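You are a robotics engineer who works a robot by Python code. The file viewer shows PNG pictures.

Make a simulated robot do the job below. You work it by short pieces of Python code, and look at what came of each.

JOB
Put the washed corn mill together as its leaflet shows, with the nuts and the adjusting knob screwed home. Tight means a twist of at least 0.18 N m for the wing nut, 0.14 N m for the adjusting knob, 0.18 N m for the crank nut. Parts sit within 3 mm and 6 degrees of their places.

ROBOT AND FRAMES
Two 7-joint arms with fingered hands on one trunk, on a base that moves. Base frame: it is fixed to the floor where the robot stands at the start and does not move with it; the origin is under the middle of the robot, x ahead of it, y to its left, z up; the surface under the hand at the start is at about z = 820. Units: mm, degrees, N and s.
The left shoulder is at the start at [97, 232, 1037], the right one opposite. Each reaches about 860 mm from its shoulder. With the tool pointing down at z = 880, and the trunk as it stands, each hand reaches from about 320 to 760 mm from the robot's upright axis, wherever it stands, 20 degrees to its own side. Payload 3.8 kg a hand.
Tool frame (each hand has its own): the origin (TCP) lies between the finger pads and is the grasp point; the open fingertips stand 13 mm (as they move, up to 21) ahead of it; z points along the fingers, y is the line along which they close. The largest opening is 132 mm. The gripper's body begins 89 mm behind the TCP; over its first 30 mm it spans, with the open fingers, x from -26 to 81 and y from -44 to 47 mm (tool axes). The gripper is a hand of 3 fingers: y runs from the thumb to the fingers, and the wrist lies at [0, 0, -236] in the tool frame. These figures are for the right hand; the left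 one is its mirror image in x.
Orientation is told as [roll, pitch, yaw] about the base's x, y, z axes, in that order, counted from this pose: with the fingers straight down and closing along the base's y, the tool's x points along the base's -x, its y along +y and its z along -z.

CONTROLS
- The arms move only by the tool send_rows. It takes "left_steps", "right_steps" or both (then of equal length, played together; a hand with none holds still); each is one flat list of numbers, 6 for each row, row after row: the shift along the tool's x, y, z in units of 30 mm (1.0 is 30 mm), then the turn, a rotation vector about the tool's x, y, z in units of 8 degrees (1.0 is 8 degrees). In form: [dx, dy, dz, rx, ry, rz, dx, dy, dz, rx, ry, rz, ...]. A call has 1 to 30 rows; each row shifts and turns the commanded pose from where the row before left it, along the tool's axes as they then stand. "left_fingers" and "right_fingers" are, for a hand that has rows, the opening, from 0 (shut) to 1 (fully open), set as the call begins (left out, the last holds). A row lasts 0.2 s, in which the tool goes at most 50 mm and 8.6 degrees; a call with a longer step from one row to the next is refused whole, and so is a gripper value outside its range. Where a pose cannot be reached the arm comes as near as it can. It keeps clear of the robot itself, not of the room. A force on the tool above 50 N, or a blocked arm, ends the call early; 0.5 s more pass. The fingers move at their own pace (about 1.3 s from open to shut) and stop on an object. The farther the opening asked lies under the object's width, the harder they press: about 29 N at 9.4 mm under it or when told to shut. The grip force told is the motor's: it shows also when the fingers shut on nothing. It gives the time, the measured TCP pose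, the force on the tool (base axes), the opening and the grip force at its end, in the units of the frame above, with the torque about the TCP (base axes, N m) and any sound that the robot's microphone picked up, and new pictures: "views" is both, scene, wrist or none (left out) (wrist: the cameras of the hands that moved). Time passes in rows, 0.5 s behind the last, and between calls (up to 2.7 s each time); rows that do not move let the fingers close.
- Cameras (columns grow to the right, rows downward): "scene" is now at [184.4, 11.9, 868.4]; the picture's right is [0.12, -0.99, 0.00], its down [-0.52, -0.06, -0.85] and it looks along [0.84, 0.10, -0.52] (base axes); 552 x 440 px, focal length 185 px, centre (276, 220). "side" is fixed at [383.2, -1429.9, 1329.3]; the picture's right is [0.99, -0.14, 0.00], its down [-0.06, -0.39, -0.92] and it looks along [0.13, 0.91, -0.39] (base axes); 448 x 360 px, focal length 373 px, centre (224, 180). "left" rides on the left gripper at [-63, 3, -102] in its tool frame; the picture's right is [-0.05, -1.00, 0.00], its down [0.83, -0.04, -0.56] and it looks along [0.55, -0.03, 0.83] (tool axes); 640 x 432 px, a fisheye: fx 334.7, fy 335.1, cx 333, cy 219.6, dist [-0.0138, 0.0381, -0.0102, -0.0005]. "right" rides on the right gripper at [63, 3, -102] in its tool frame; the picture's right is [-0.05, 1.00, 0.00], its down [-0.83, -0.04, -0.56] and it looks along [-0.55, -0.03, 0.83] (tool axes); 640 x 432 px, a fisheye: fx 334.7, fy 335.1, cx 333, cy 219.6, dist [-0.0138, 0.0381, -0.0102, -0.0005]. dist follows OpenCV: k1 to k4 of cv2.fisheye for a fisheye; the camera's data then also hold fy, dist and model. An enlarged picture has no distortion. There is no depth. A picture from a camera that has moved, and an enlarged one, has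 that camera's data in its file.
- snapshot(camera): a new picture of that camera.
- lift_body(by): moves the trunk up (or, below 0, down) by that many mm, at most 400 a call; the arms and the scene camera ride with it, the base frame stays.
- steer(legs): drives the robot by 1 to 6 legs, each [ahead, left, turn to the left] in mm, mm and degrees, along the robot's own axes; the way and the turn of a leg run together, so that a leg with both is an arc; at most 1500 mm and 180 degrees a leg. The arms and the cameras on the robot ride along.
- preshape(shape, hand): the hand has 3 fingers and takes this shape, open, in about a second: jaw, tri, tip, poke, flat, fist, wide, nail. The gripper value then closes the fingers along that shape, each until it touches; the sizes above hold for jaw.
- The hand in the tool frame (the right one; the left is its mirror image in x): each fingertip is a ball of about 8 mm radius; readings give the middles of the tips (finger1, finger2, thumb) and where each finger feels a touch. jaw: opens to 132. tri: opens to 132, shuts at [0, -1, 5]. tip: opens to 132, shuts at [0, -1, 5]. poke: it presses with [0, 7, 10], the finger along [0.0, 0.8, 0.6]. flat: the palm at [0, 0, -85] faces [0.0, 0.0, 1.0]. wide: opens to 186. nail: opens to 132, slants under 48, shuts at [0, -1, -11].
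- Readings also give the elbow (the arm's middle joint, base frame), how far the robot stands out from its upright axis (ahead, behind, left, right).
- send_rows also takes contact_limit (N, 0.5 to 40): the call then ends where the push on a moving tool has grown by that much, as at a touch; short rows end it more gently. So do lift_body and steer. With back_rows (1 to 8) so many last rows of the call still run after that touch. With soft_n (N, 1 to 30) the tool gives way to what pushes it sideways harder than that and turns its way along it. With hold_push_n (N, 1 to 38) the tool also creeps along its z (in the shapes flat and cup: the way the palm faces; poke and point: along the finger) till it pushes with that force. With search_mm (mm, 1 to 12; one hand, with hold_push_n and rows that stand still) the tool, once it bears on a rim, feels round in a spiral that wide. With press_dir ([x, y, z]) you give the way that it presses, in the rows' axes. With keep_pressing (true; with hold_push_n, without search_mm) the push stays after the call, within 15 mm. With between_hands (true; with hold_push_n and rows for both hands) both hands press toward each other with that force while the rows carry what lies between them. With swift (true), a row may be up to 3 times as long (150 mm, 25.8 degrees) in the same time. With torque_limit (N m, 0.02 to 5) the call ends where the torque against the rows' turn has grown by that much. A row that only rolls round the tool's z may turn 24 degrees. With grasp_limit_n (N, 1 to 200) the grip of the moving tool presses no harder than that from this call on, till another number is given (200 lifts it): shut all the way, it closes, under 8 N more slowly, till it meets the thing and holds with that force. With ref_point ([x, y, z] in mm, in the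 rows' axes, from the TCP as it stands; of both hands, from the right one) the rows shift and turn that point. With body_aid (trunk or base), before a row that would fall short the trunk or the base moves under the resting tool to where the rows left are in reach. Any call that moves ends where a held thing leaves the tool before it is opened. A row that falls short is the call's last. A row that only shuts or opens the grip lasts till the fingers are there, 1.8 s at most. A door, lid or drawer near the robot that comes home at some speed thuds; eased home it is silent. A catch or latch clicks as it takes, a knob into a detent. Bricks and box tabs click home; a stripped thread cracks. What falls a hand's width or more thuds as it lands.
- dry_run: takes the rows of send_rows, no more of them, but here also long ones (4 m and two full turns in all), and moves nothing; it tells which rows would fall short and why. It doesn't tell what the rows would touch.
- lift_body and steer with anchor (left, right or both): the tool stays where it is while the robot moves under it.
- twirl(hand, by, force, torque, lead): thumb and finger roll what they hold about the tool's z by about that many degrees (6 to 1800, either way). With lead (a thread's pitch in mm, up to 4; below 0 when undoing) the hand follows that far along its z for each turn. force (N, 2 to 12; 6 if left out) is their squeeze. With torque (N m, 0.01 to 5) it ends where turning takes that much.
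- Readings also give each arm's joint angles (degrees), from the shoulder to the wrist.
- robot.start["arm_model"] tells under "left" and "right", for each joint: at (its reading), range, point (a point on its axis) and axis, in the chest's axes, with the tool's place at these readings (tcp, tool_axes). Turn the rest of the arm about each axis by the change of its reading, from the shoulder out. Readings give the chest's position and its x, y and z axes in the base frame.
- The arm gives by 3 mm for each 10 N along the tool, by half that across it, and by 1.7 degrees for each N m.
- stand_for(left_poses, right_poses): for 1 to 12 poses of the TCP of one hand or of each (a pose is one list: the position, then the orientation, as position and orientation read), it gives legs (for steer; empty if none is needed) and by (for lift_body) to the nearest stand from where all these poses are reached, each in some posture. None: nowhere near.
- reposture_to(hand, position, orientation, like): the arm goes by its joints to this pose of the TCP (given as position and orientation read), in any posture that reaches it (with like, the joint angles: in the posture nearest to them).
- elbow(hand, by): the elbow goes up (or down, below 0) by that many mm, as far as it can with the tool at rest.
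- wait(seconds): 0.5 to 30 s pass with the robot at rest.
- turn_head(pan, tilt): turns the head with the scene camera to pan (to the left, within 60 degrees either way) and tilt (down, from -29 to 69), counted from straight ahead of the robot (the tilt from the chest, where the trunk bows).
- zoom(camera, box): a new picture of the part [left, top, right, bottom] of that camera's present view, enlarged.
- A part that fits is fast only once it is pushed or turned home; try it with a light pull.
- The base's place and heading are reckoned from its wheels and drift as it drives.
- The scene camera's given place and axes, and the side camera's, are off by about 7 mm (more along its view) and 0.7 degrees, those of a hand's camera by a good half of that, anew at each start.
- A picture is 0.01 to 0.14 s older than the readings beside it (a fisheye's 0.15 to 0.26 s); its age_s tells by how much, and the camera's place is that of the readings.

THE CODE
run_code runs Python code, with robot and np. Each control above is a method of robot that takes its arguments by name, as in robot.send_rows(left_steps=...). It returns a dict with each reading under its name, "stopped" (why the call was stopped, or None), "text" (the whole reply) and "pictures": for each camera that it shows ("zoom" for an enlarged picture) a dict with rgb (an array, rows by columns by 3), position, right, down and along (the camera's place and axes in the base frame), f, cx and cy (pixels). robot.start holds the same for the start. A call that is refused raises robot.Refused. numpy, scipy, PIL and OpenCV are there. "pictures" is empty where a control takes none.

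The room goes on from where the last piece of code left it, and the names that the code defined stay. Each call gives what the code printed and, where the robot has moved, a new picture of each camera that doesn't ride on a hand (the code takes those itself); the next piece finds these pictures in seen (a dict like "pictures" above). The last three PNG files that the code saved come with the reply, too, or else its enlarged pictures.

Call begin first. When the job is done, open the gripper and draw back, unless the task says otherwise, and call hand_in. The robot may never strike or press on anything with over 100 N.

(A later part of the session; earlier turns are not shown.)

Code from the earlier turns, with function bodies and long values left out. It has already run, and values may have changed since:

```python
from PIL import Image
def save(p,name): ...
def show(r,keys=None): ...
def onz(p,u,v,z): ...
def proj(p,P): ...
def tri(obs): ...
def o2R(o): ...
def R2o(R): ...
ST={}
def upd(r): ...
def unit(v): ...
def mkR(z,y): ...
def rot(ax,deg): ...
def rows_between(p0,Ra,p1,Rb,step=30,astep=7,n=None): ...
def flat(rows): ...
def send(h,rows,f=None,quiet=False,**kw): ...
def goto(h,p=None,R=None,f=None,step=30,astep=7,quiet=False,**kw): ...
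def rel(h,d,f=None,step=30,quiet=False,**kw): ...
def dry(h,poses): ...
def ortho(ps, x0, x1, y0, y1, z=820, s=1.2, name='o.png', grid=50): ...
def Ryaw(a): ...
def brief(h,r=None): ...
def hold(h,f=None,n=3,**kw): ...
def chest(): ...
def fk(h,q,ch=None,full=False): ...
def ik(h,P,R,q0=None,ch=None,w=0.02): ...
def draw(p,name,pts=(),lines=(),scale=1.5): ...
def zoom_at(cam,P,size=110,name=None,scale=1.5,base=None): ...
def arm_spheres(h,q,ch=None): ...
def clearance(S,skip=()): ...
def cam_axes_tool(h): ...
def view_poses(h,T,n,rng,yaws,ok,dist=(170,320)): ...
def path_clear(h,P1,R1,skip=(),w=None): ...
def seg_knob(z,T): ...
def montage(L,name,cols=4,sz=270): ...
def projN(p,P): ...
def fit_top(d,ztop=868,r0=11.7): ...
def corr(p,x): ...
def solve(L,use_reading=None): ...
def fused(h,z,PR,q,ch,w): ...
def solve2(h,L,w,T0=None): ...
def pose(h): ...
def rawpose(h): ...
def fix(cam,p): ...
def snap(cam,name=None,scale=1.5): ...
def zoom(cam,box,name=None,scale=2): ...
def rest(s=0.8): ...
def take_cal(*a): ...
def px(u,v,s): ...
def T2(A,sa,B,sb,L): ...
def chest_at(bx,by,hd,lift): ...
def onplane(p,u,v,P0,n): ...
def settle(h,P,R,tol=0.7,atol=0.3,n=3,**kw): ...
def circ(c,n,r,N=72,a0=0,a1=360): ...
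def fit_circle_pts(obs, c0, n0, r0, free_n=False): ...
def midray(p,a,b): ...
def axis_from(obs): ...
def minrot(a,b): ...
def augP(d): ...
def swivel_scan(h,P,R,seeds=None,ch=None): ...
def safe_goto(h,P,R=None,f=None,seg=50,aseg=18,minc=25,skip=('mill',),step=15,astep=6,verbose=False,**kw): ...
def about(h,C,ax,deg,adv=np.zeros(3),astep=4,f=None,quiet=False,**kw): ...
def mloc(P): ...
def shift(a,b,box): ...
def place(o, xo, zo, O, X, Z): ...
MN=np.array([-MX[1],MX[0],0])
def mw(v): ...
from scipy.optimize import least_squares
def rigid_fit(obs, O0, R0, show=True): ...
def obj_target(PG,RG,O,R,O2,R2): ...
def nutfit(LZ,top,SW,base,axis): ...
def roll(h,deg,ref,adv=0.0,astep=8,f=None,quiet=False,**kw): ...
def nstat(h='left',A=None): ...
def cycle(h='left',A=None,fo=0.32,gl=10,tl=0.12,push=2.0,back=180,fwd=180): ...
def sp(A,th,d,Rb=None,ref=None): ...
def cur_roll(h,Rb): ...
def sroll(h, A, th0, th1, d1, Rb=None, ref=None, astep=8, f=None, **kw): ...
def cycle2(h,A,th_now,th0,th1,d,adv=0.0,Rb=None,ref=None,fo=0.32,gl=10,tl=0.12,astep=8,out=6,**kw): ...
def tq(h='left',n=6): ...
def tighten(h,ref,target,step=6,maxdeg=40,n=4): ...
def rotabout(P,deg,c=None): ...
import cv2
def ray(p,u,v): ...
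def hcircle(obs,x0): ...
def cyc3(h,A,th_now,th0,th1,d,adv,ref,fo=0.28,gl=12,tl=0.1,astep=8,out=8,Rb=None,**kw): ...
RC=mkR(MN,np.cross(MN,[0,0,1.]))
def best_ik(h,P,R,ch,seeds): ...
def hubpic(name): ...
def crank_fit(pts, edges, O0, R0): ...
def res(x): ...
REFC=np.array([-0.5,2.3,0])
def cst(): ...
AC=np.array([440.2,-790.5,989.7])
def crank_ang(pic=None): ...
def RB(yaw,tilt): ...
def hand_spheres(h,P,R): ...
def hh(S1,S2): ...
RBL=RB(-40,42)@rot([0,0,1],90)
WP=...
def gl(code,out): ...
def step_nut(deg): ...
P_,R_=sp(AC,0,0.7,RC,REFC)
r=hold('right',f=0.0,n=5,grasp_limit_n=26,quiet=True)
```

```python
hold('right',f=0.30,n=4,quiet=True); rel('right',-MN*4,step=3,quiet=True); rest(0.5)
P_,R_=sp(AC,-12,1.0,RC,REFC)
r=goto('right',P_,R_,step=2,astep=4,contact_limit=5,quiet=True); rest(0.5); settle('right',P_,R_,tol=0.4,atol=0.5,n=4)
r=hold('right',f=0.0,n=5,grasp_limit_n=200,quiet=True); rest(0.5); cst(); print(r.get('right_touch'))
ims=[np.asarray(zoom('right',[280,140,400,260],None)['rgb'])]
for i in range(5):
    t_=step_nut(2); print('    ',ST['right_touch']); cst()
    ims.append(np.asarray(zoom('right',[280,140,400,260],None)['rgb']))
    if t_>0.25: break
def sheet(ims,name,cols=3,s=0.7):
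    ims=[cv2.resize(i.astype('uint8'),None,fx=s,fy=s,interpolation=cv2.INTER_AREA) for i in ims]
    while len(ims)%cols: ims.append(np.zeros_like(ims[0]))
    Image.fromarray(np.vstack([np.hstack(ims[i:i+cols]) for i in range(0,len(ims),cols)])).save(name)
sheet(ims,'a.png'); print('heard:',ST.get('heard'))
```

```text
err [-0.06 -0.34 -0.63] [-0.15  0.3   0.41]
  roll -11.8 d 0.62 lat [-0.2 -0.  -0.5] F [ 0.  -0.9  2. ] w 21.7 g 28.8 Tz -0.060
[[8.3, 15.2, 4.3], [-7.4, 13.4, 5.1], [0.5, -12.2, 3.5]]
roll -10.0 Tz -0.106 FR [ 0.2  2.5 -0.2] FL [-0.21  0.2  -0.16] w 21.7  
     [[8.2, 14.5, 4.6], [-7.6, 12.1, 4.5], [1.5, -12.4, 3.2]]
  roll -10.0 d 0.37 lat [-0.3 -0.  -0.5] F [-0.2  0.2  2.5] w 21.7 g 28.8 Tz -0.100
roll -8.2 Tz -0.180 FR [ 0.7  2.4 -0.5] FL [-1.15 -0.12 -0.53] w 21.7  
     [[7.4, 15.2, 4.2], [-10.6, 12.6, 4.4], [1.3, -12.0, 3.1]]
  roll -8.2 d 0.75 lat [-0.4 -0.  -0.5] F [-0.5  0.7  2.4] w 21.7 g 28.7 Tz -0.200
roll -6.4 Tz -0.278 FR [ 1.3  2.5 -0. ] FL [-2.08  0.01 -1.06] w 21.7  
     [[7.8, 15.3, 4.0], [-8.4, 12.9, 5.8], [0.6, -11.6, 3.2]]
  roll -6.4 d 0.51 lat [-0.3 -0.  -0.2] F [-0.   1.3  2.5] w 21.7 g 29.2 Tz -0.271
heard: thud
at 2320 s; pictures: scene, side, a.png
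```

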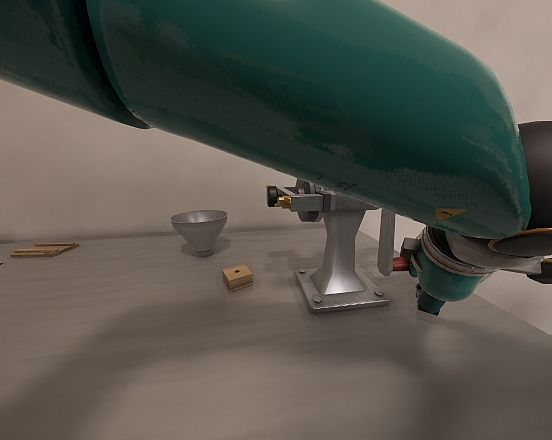

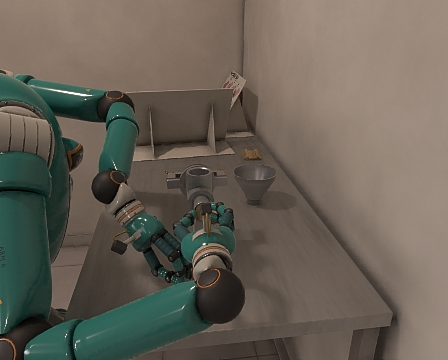

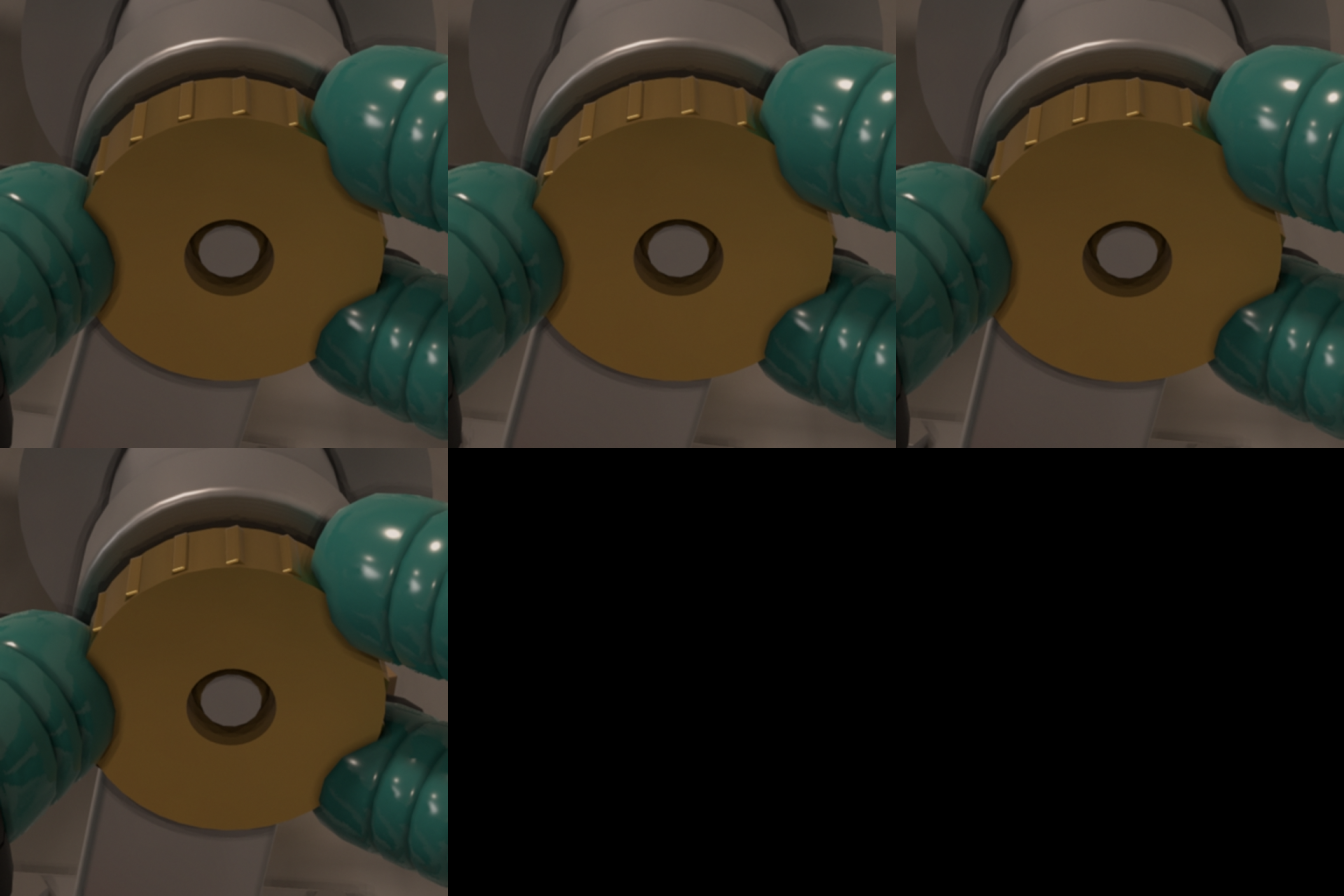

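```python
r=roll('right',-4,REFC,astep=2,quiet=True); print(tq('right',2))
hold('right',f=0.32,n=4,quiet=True); rel('right',-MN*30,step=5,quiet=True); rest(0.5)
rel('left',[-12,0,0],step=3,quiet=True)
ok=safe_goto('left',WP[3][0],RBL,step=8)
a=zoom_at('left',np.array([440,-780,985.]),size=130,name='a.png',scale=1.3)
P_,R_=sp(AC,0,50,RC,REFC); goto('right',P_,R_,step=10)
for P_,R_ in WP[:3][::-1]:
    if ok: ok=safe_goto('left',P_,R_,step=12)
b=zoom_at('scene',np.array([441,-770,930.]),size=150,name='b.png')
c=snap('right','c.png')
```

```text
(np.float64(-0.11), np.float64(0.0))
left: p=[ 346.5 -791.1  891.4] o=[  47.7    0.  -129.9] F=[ 0.2 -0.2 -0.2] T=[ 0.    0.02 -0.04] w=5.7 g=0.1 q=[ 116   -8  -90   98 -144   59  -95] | stops so far: 2
   elbow [248.8, -396.9, 1140.3] (118.9, 'mill2')
right: p=[ 439.  -841.2  989.2] o=[ 61.5  89.5 -27.1] F=[-0.7  0.   0.2] T=[-0.04  0.03  0.01] w=43.4 g=0.1 q=[  -4   40   53   96  137 -100   19] | stops so far: 2
left: p=[ 310.3 -706.9  970.9] o=[  42.4   -0.2 -129.9] F=[0.  0.6 0.3] T=[-0.01  0.    0.03] w=5.7 g=0.1 q=[ 122    9  -81  119 -128   65  -98] | stops so far: 2
   elbow [247.1, -317.2, 1210.3] (185.1, 'mill2')
left: p=[ 296.6 -602.1 1050.4] o=[ 16.1 -25.7 -74. ] F=[-0.3  0.4 -0.7] T=[ 0.03  0.01 -0.01] w=5.7 g=0.0 q=[ 117   24  -61  124 -100   80  -60] | stops so far: 2
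   elbow [224.4, -228.8, 1215.9] (251.4, 'leaf2')
left: p=[ 281.4 -418.2 1086.1] o=[ 0.  -8.  -0.1] F=[-0.5  0.2  0.4] T=[ 0.01 -0.02  0.01] w=5.7 g=0.0 q=[118  44 -57 119 -73  99 -14] | stops so far: 2
   elbow [162.0, -142.3, 1251.5] (200.9, 'leaf2')
at 2343 s; pictures: scene, side, a.png, b.png, c.png
```

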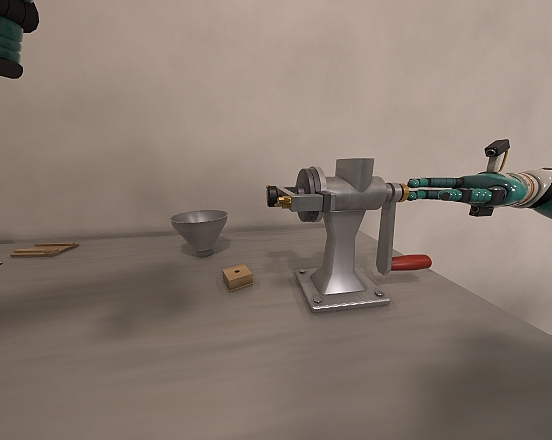

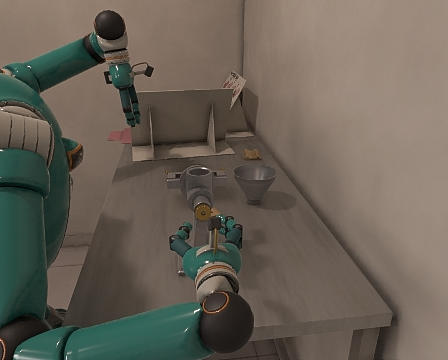

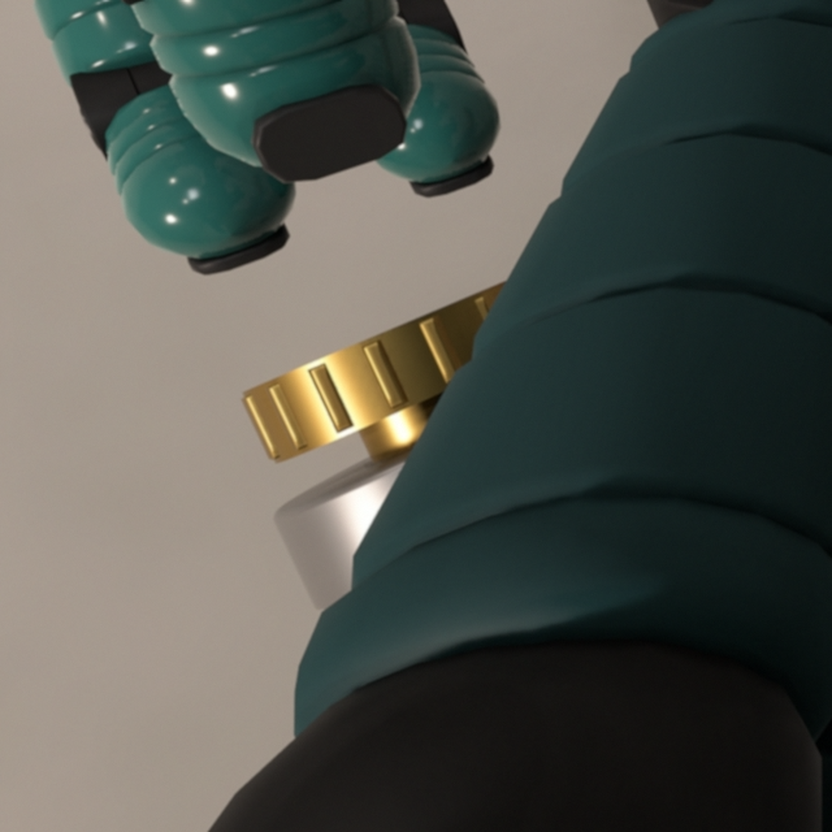

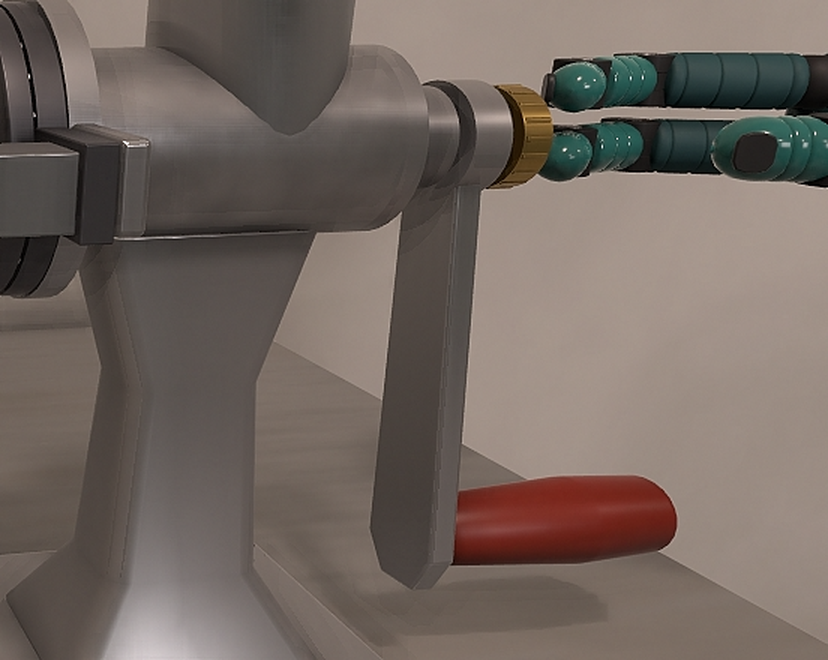

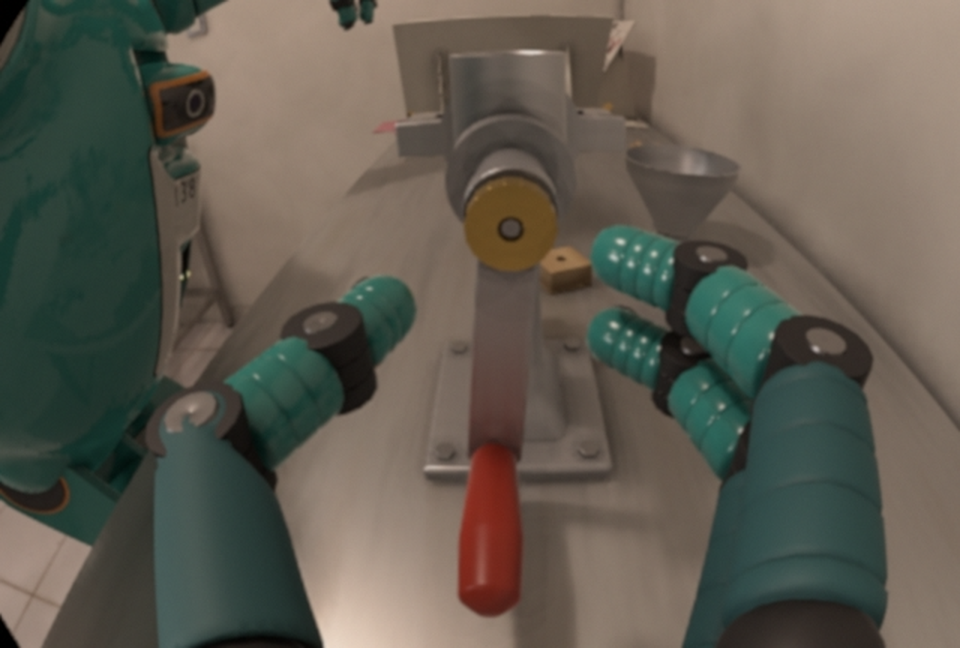

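```python
ok=safe_goto('left',(215,-230,1095),Ryaw(25))
ok=safe_goto('right',(470,-880,995),RC,step=10)
if ok: ok=safe_goto('right',(560,-880,1030),rot([1,0,0],-30)@RC,verbose=True)
if ok: ok=safe_goto('right',(615,-845,1010),Ryaw(-75),verbose=True)
rest(0.8)
a=snap('right','a.png'); b=zoom_at('right',np.array([440,-785,940.]),size=200,name='b.png',scale=1.5)
```

```text
left: p=[ 212.8 -230.5 1094. ] o=[ 0.1  0.2 25.4] F=[ 0.  -0.2  0.1] T=[ 0.04 -0.02 -0.03] w=5.7 g=0.1 q=[106  77 -52 121 -64 106 -17] | stops so far: 2
   elbow [3.6, -41.6, 1236.6] (217.2, 'leaf2')
right: p=[ 470.2 -880.5  995.4] o=[ 60.5  89.8 -28.6] F=[1.  0.7 0.2] T=[ 0.04  0.01 -0.01] w=43.4 g=0.0 q=[   0   46   54   83  138 -105   17] | stops so far: 2
   elbow [198.0, -1025.3, 931.2] (88.8, 'table')
[   2.   58.   51.   79.  130. -104.   18.] [239.3, -1044.3, 985.5] (141.6, 'table') 1.7
[   5.   73.   42.   73.  126. -102.   18.] [285.9, -1052.4, 1054.4] (169.7, 'crank') 1.4
right: p=[ 561.  -877.9 1029.4] o=[ -1.3  60.1 -90.1] F=[0.8 0.5 0.7] T=[ 0.   -0.03  0.02] w=43.4 g=0.2 q=[   5   73   42   73  126 -102   18] | stops so far: 2
   elbow [285.9, -1052.4, 1054.4] (169.7, 'crank')
[   7.   80.   36.   76.  120. -101.   17.] [301.5, -1050.4, 1092.4] (169.1, 'crank') 1.5
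[ 12.  89.  25.  78. 114. -99.  17.] [319.1, -1041.6, 1136.4] (172.7, 'crank') 1.7
[ 26.  98.   3.  82. 110. -96.  18.] [340.3, -1025.2, 1179.1] (180.8, 'crank') 1.0
[  49.   93.  -15.   86.   93. -105.   22.] [370.1, -998.0, 1167.4] (153.5, 'crank') 1.7
right: p=[ 615.6 -847.5 1010.6] o=[  0.1   0.2 -75. ] F=[ 0.  -0.2 -0.1] T=[ 0.01  0.02 -0.03] w=43.4 g=0.0 q=[  49   93  -15   86   93 -105   22] | stops so far: 2
   elbow [370.1, -998.0, 1167.4] (153.5, 'crank')
at 2357 s; pictures: scene, side, a.png, b.png
```

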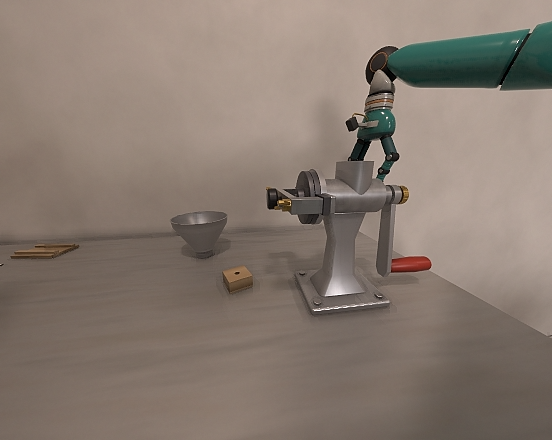

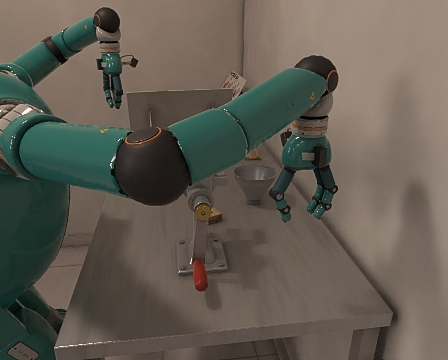

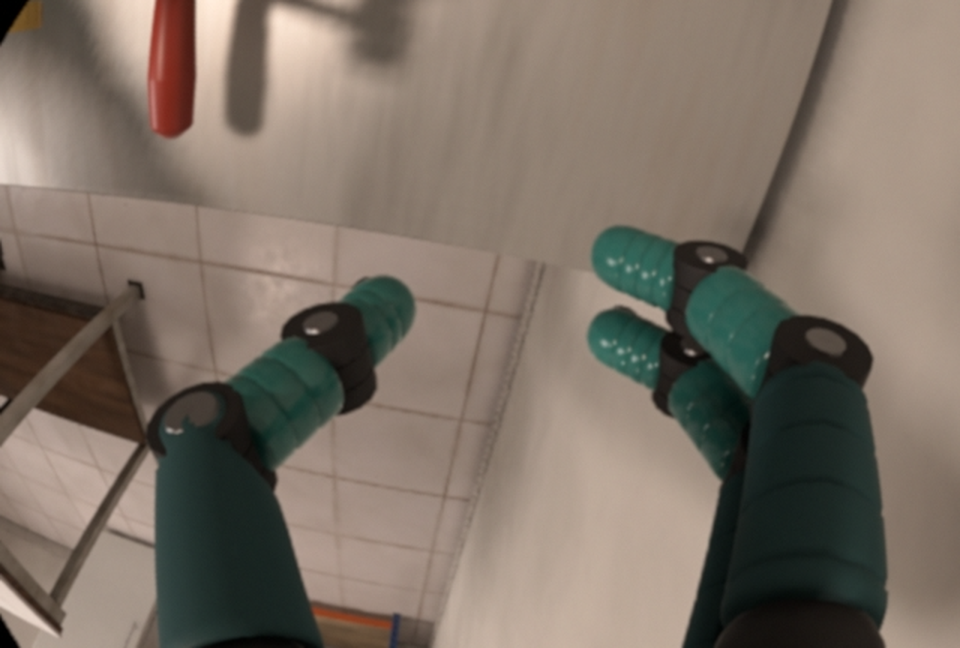

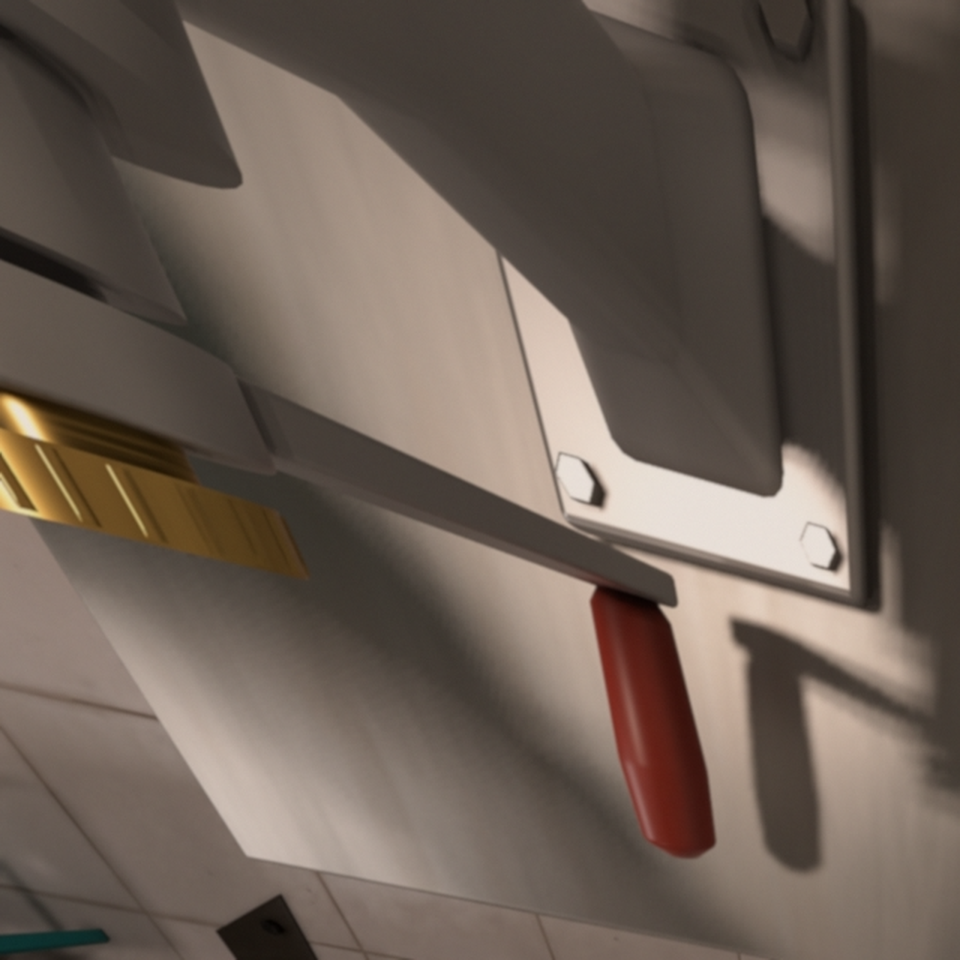

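```python
nrm=np.array([np.cos(np.radians(7)),0,-np.sin(np.radians(7))]); 
for uv in [(262,388),(290,453),(560,522),(570,563)]:
    W_=onplane(b,*px(*uv,1.5),AC+nrm*12,nrm); print(W_.round(1),mloc(W_).round(1))
Rv_=rot([1,0,0],30)@rot([0,1,0],25)@Ryaw(-80)
print(Rv_.round(2))
r=dry('right',[((600,-800,1010),Rv_)])
ok=safe_goto('right',(600,-800,1010),Rv_,verbose=True); rest(0.8)
a=snap('right','a.png'); b=zoom_at('right',np.array([440,-775,985.]),size=130,name='b.png',scale=1.5)
```

```text
[ 450.3 -764.1  973.4] [   9.6 -128.7  -16.1]
[ 450.3 -771.5  973.4] [   9.5 -136.1  -16.1]
[ 441.9 -763.3  905.5] [   1.3 -127.8  -84. ]
[ 442.  -771.6  905.6] [   1.1 -136.   -83.9]
[[-0.16  0.89 -0.42]
 [ 0.82  0.36  0.45]
 [ 0.56 -0.27 -0.78]]
every row is in reach
right fingertips at the last pose, as now bent (base frame): [[622.0, -777.0, 1004.0], [626.0, -796.0, 990.0], [572.0, -808.0, 1014.0]]
[  56.   91.  -22.   77.  103. -107.   18.] [377.6, -986.9, 1167.9] (145.0, 'crank') 1.1
[  63.   90.  -28.   67.  114. -110.   14.] [393.6, -973.0, 1156.6] (127.3, 'crank') 0.9
[  67.   85.  -34.   56.  121. -115.   10.] [410.7, -951.7, 1143.7] (105.5, 'crank') 2.0
right: p=[ 601.5 -799.8 1008.8] o=[-19.   33.6 -79.2] F=[-0.2  0.6  0.3] T=[0.   0.01 0.01] w=43.4 g=0.0 q=[  67   85  -34   56  121 -115   10] | stops so far: 2
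   elbow [410.7, -951.7, 1143.7] (105.5, 'crank')
at 2361 s; pictures: scene, side, a.png, b.png
```

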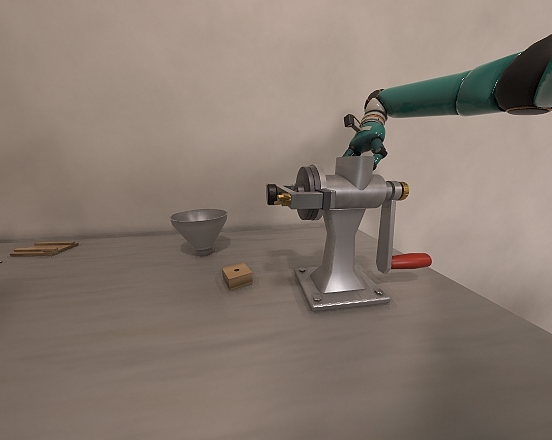

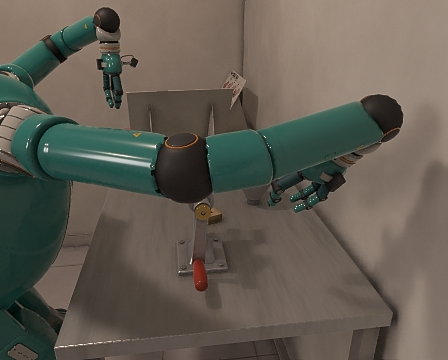

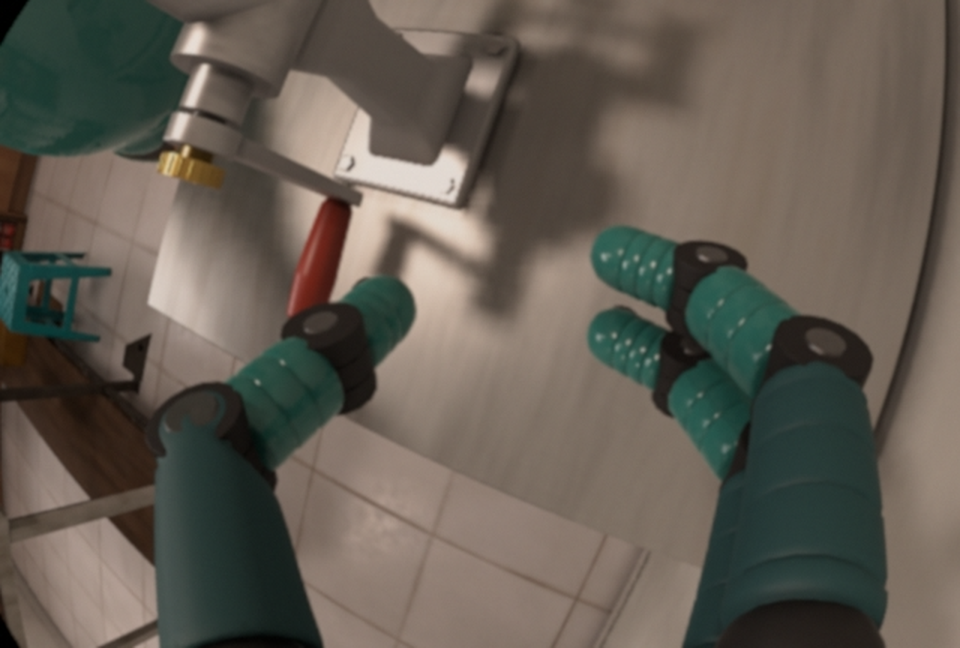

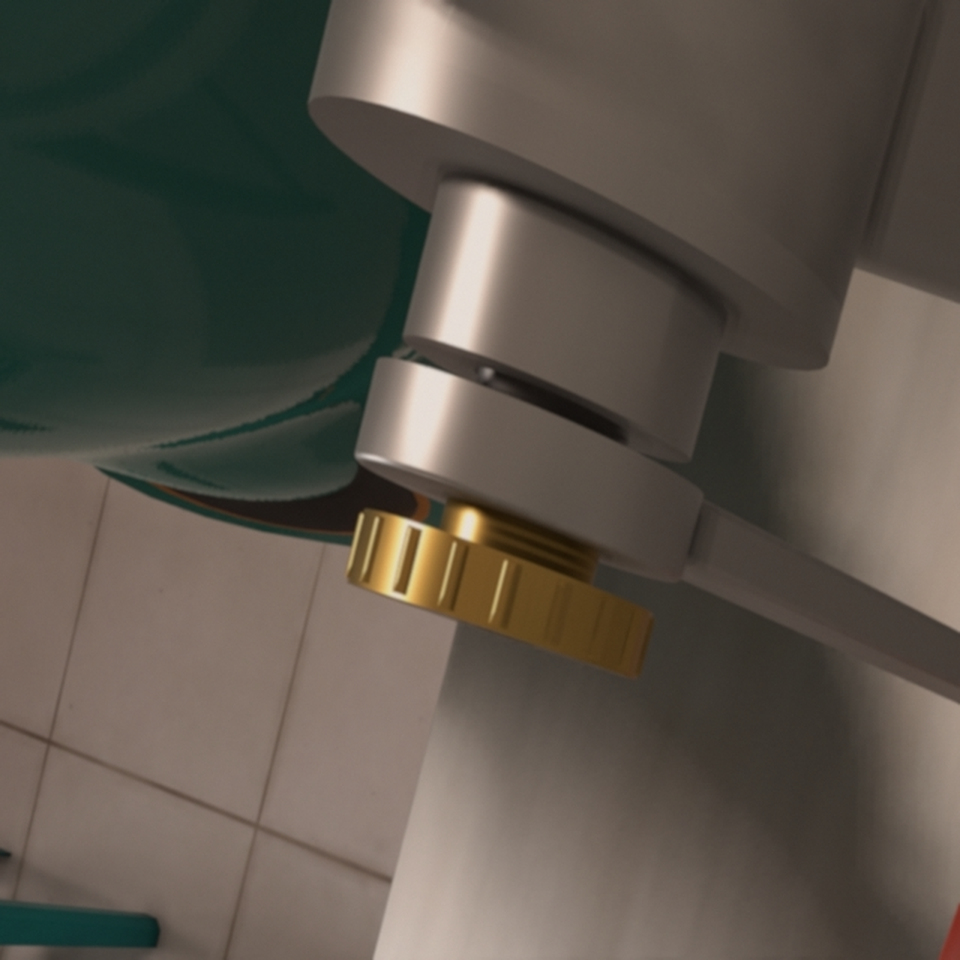

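```python
WH=[((615,-815,1070),Ryaw(-70)),((622,-620,1070),Ryaw(-45)),((622,-420,1000),Ryaw(-30))]
r=dry('right',WH+[((622,-420,910),Ryaw(-30))])
ok=True
for P_,R_ in WH:
    if ok: ok=safe_goto('right',P_,R_,verbose=True,minc=40)
rest(0.8)
a=snap('right','a.png')
```

```text
every row is in reach
right fingertips at the last pose, as now bent (base frame): [[625.0, -389.0, 905.0], [646.0, -401.0, 905.0], [606.0, -447.0, 906.0]]
[  69.   89.  -34.   66.  114. -112.   14.] [397.7, -968.8, 1168.1] (130.6, 'crank') 1.8
[  72.   93.  -33.   76.  107. -110.   18.] [389.4, -976.2, 1187.8] (150.8, 'crank') 1.9
[  75.   95.  -34.   84.   98. -110.   21.] [383.7, -977.5, 1198.9] (160.4, 'mill') 1.0
right: p=[ 615.1 -814.5 1069.7] o=[ -0.1   0.  -70.1] F=[ 0.   0.2 -0.5] T=[ 0.02 -0.01 -0.01] w=43.4 g=0.0 q=[  75   95  -34   84   98 -110   21] | stops so far: 2
   elbow [383.7, -977.5, 1198.9] (160.4, 'mill')
[  87.   91.  -44.   85.   98. -111.   21.] [406.5, -949.3, 1192.7] (144.3, 'mill') 2.6
[  92.   84.  -49.   84.   97. -109.   20.] [423.5, -920.1, 1204.8] (141.7, 'mill') 0.3
[ 101.   79.  -58.   82.   98. -108.   17.] [436.5, -886.2, 1212.9] (130.8, 'mill') 1.3
[ 103.   72.  -60.   78.   97. -108.   14.] [452.8, -847.8, 1211.8] (123.9, 'mill') 1.7
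right: p=[ 621.4 -620.2 1070.6] o=[ -0.3   0.1 -44.9] F=[-0.1  0.6  0.4] T=[-0.02 -0.01  0.02] w=43.4 g=0.1 q=[ 103   72  -60   78   97 -108   14] | stops so far: 2
   elbow [452.8, -847.8, 1211.8] (123.9, 'mill')
[ 106.   66.  -63.   75.   96. -106.   14.] [455.7, -818.1, 1208.0] (116.1, 'mill') 0.5
[ 106.   60.  -63.   71.   94. -105.   12.] [464.4, -782.7, 1200.0] (102.7, 'mill') 0.7
[ 107.   53.  -64.   65.   92. -103.   10.] [466.7, -744.0, 1196.6] (95.9, 'mill') 1.7
[ 108.   46.  -66.   58.   91. -101.    6.] [460.7, -706.1, 1192.7] (93.8, 'mill') 1.6
[109.  38. -67.  48.  89. -99.   1.] [453.1, -660.2, 1188.9] (87.9, 'mill') 2.8
right: p=[ 620.6 -417.3 1000. ] o=[  0.3  -0.4 -30.1] F=[0.1 0.9 1. ] T=[ 0.   -0.02  0.02] w=43.9 g=0.1 q=[109  38 -67  48  89 -99   1] | stops so far: 2
   elbow [453.1, -660.2, 1188.9] (87.9, 'mill')
at 2375 s; pictures: scene, side, a.png
```

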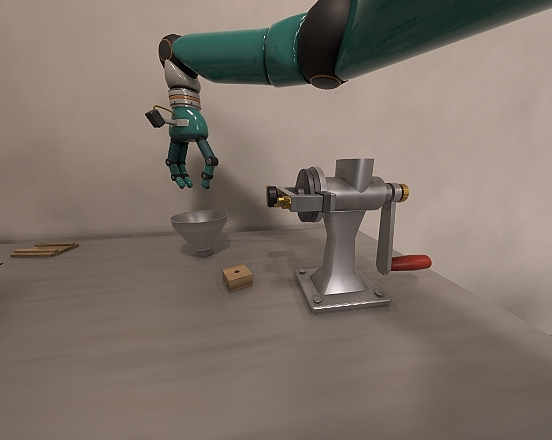

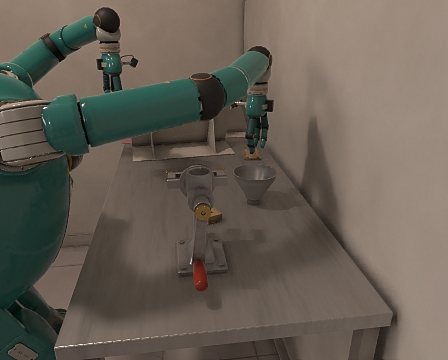

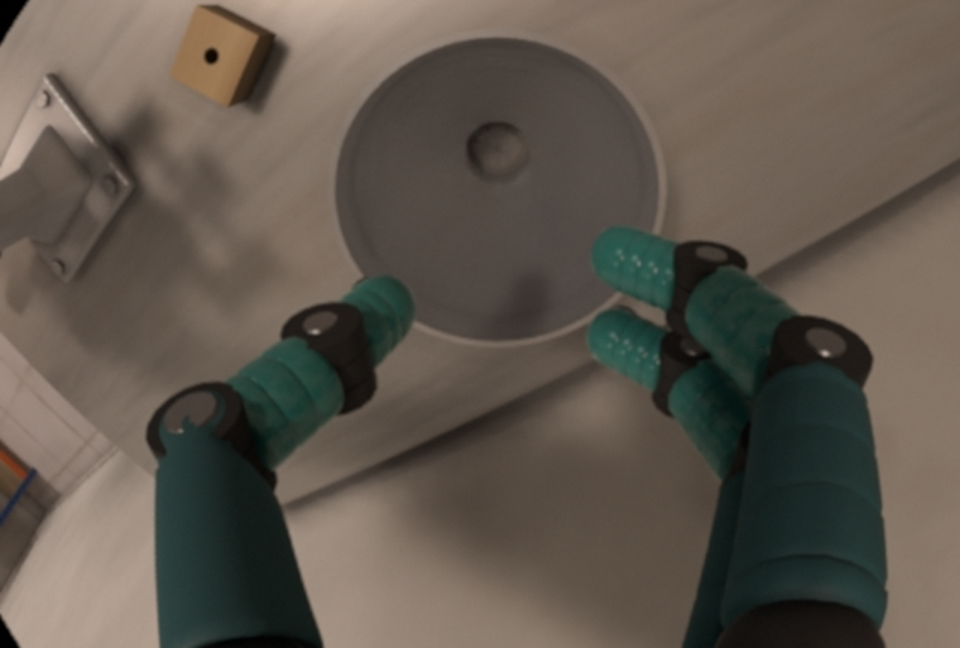

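```python
pts=[(334,188),(500,33),(666,190),(500,346),(380,80),(620,80),(430,331),(570,331)]
W_=np.array([onz(a,*px(*uv,1.5),921.5) for uv in pts])
s=least_squares(lambda x:np.hypot(W_[:,0]-x[0],W_[:,1]-x[1])-x[2],[622,-420,65]); print(s.x,s.fun.round(1))
HC=s.x[:2].copy()
r=upd(robot.preshape(shape='wide',hand='right')); brief('right',r)
hold('right',f=0.86,n=3); print(ST['right_fingertips'])
RH=Ryaw(-30)
ok=safe_goto('right',(HC[0],HC[1],945),RH,verbose=True,minc=30,step=8); rest(0.6); settle('right',np.array([HC[0],HC[1],945]),RH)
a=snap('right','a.png'); b=zoom_at('scene',np.array([622,-420,910.]),size=110,name='b.png')
```

```text
[ 621.75 -419.73   64.34] [-0.3 -0.1 -0.3  0.3  0.2  0.2 -0.1 -0. ]
right: p=[ 621.  -417.1 1000.2] o=[  0.4  -0.4 -30.1] F=[ 0.3 -0.4 -0.2] T=[ 0.01 -0.02 -0.01] w=157.0 g=0.1 q=[109  38 -67  48  89 -99   1] | stops so far: 2
right: p=[ 621.  -417.2 1000.2] o=[  0.4  -0.4 -30.1] F=[-0.4  0.2 -0.5] T=[-0.01 -0.01  0.05] w=159.7 g=0.0 q=[109  38 -67  48  89 -99   1] | stops so far: 2
[[11.7, 87.9, -4.2], [-11.6, 88.8, -3.8], [0.4, -89.0, -5.5]]
[106.  38. -67.  49.  88. -97.   1.] [454.6, -665.2, 1172.8] (72.9, 'mill') 2.0
[103.  39. -67.  51.  87. -95.   2.] [457.5, -671.2, 1155.6] (57.4, 'mill') 2.4
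right: p=[ 622.1 -421.9  945.7] o=[  0.1   0.1 -30. ] F=[-0.4  0.4 -0.9] T=[-0.03  0.01 -0.03] w=159.6 g=0.2 q=[103  39 -67  51  87 -95   2] | stops so far: 2
   elbow [457.5, -671.2, 1155.6] (57.4, 'mill')
err [ 0.73  0.12 -0.35] [ 0.28  0.07 -0.3 ]
at 2382 s; pictures: scene, side, a.png, b.png
```

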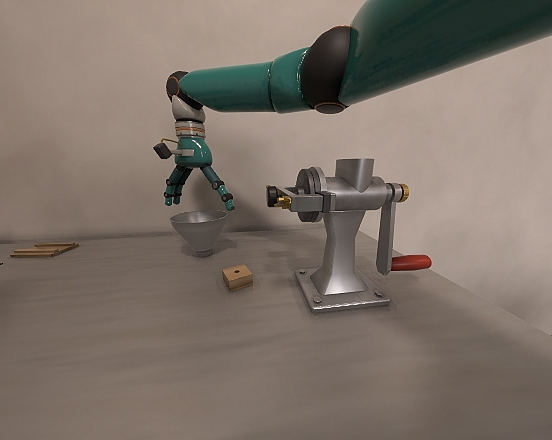

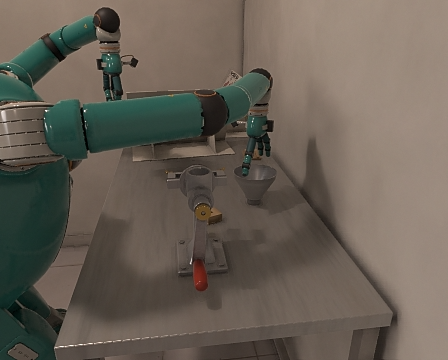

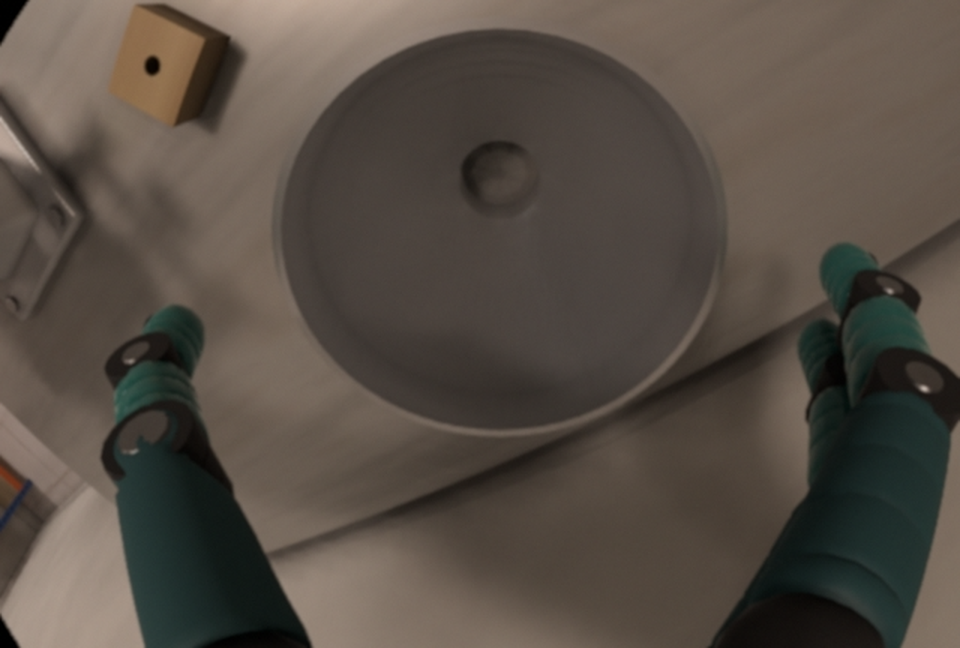

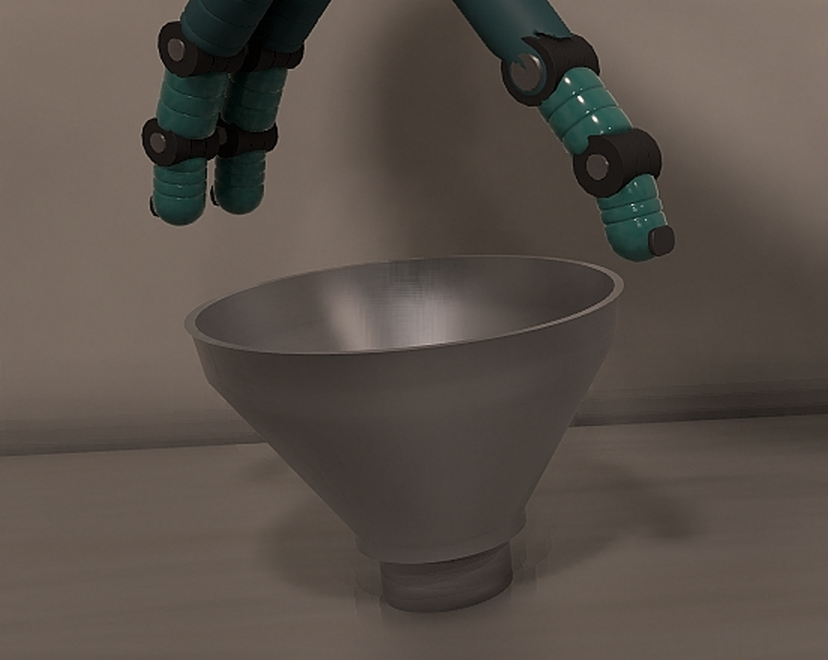

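```python
PH=np.array([HC[0],HC[1],910.5])
ok=safe_goto('right',PH,RH,verbose=True,minc=20,seg=18,step=4,contact_limit=4); rest(0.6); settle('right',PH,RH,tol=0.6)
for f_ in (0.78,0.73): hold('right',f=f_,n=3,grasp_limit_n=5,quiet=True)
r=hold('right',f=0.0,n=5,grasp_limit_n=5); r=hold('right',f=0.0,n=4,grasp_limit_n=20); rest(0.6)
r=rel('right',[0,0,25],step=4); rest(0.8); print(ST['right_mean force'],ST['right_ft_torque'])
a=snap('right','a.png'); b=zoom_at('scene',np.array([622,-420,910.]),size=110,name='b.png')
```

```text
[102.  38. -67.  51.  86. -94.   2.] [456.4, -673.4, 1147.2] (47.4, 'mill') 0.9
[100.  37. -67.  51.  85. -92.   3.] [455.8, -669.4, 1138.0] (38.6, 'mill') 0.7
right: p=[ 621.6 -420.4  911.2] o=[  0.   -0.2 -30.2] F=[-0.1 -0.2  0.8] T=[ 0.01 -0.01  0.01] w=159.6 g=0.1 q=[100  37 -67  51  85 -92   3] | stops so far: 2
   elbow [455.8, -669.4, 1138.0] (38.6, 'mill')
err [-0.14  0.14  0.91] [-0.03 -0.19  0.31]
right: p=[ 621.6 -420.   911.1] o=[ -0.1  -0.2 -29.7] F=[-0.8 -1.3 -0.1] T=[ 0.01  0.01 -0.01] w=122.4 g=4.9 q=[100  37 -67  51  85 -92   2] | right_touch: [[11.3, 63.1, -10.7], [-11.0, 61.9, -11.2], [-0.3, -63.2, -11.0]] | stops so far: 2
right: p=[ 621.6 -420.1  911.1] o=[ -0.1  -0.1 -29.7] F=[ 0.  -0.7  0.4] T=[-0.03  0.05 -0.02] w=121.1 g=20.3 q=[100  37 -67  51  85 -92   2] | right_touch: [[10.2, 62.7, -10.4], [-10.5, 61.8, -6.8], [0.5, -62.1, -11.3]] | stops so far: 2
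right: p=[ 621.7 -420.   935.5] o=[ -0.1  -0.1 -29.7] F=[ 0.   0.9 -2.1] T=[0.01 0.   0.02] w=121.0 g=20.2 q=[103  38 -68  51  87 -94   2] | right_touch: [[11.4, 62.7, -10.1], [-10.8, 61.9, -6.2], [-0.3, -61.8, -10.7]] | stops so far: 2
[-0.08, -0.08, -2.24] [-0.01, 0.01, -0.01]
at 2395 s; pictures: scene, side, a.png, b.png
```

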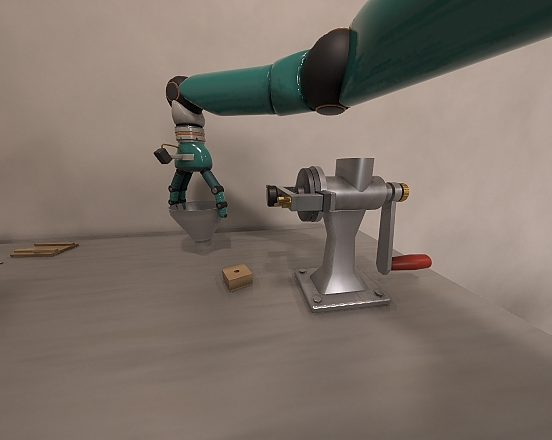

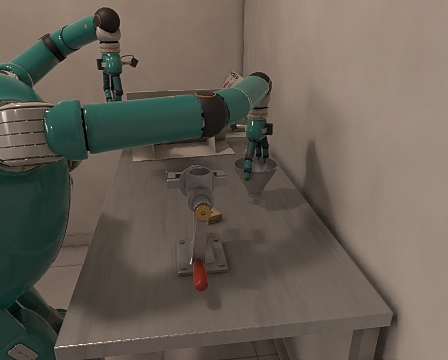

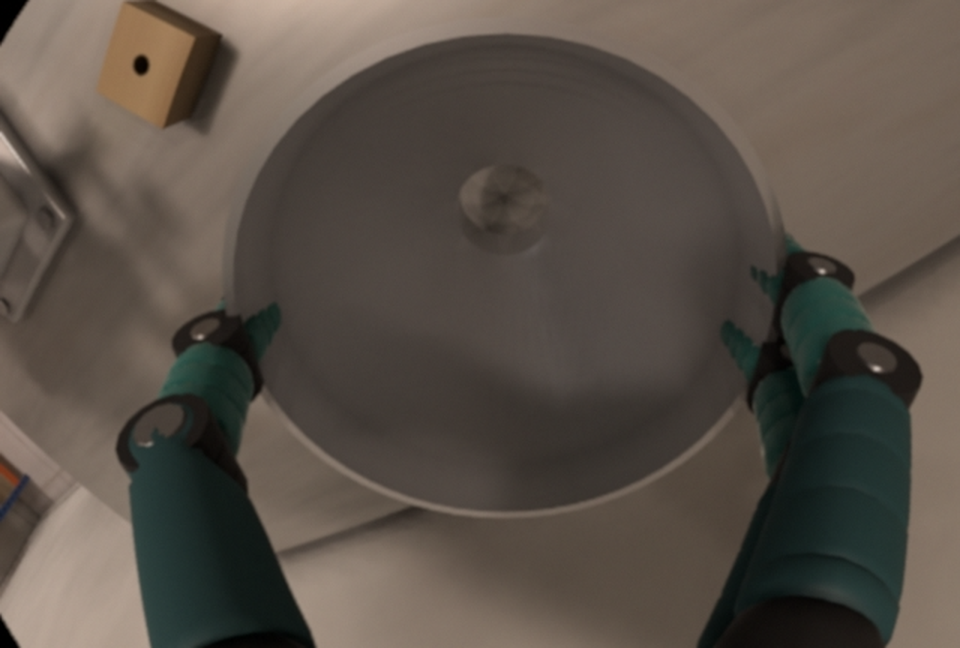

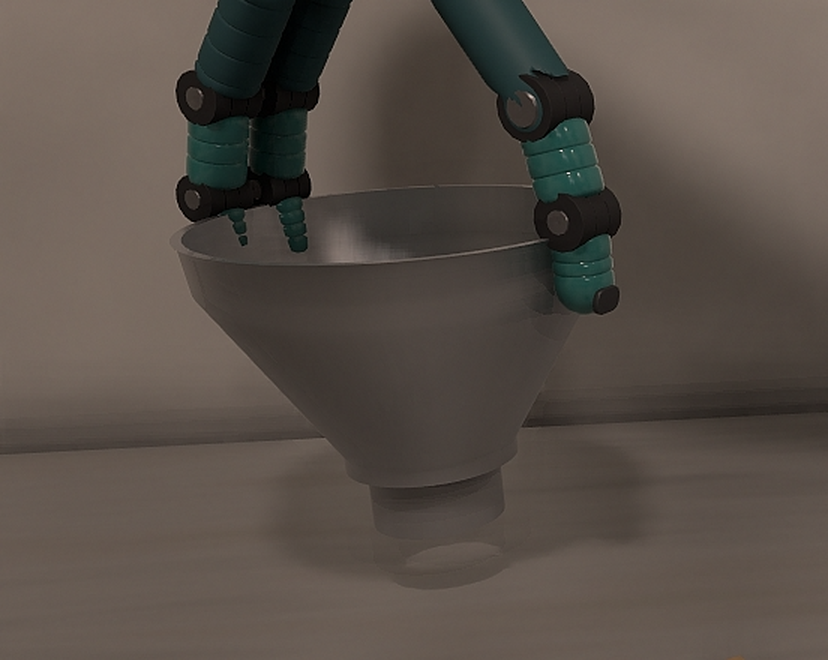

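```python
NK=mw([0,-66,51.5]); print(NK, ST['trunk travel left (down, up)'])
for yaw in (-30,-45,-60):
    r=dry('right',[((622,-420,1100),RH),((580,-520,1160),Ryaw(yaw)),((NK[0],NK[1],1155),Ryaw(yaw)),((NK[0],NK[1],1112),Ryaw(yaw)),((NK[0],NK[1],1170),Ryaw(yaw))])
    q_,e_=ik('right',np.array([NK[0],NK[1],1155]),Ryaw(yaw)); print(q_.round(),e_,fk('right',q_,None,True)[2][3].round())
```

```text
[ 439.59 -701.58 1041.  ] [-435.0, 47.0]
every row is in reach
right fingertips at the last pose, as now bent (base frame): [[462.0, -635.0, 1165.0], [482.0, -648.0, 1165.0], [405.0, -758.0, 1166.0]]
[ 136.   99.  -82.  116.  123. -108.   18.] 0.002354442378596444 [ 357. -969. 1285.]
every row is in reach
right fingertips at the last pose, as now bent (base frame): [[478.0, -643.0, 1165.0], [494.0, -661.0, 1165.0], [390.0, -747.0, 1166.0]]
[ 136.   99.  -83.  116.  123. -108.   33.] 0.002365768780229351 [ 357. -969. 1285.]
every row is in reach
right fingertips at the last pose, as now bent (base frame): [[492.0, -655.0, 1165.0], [502.0, -677.0, 1165.0], [380.0, -733.0, 1166.0]]
[ 136.   99.  -83.  116.  124. -108.   48.] 0.002381477517833509 [ 357. -969. 1286.]
at 2395 s; pictures: scene, side
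```

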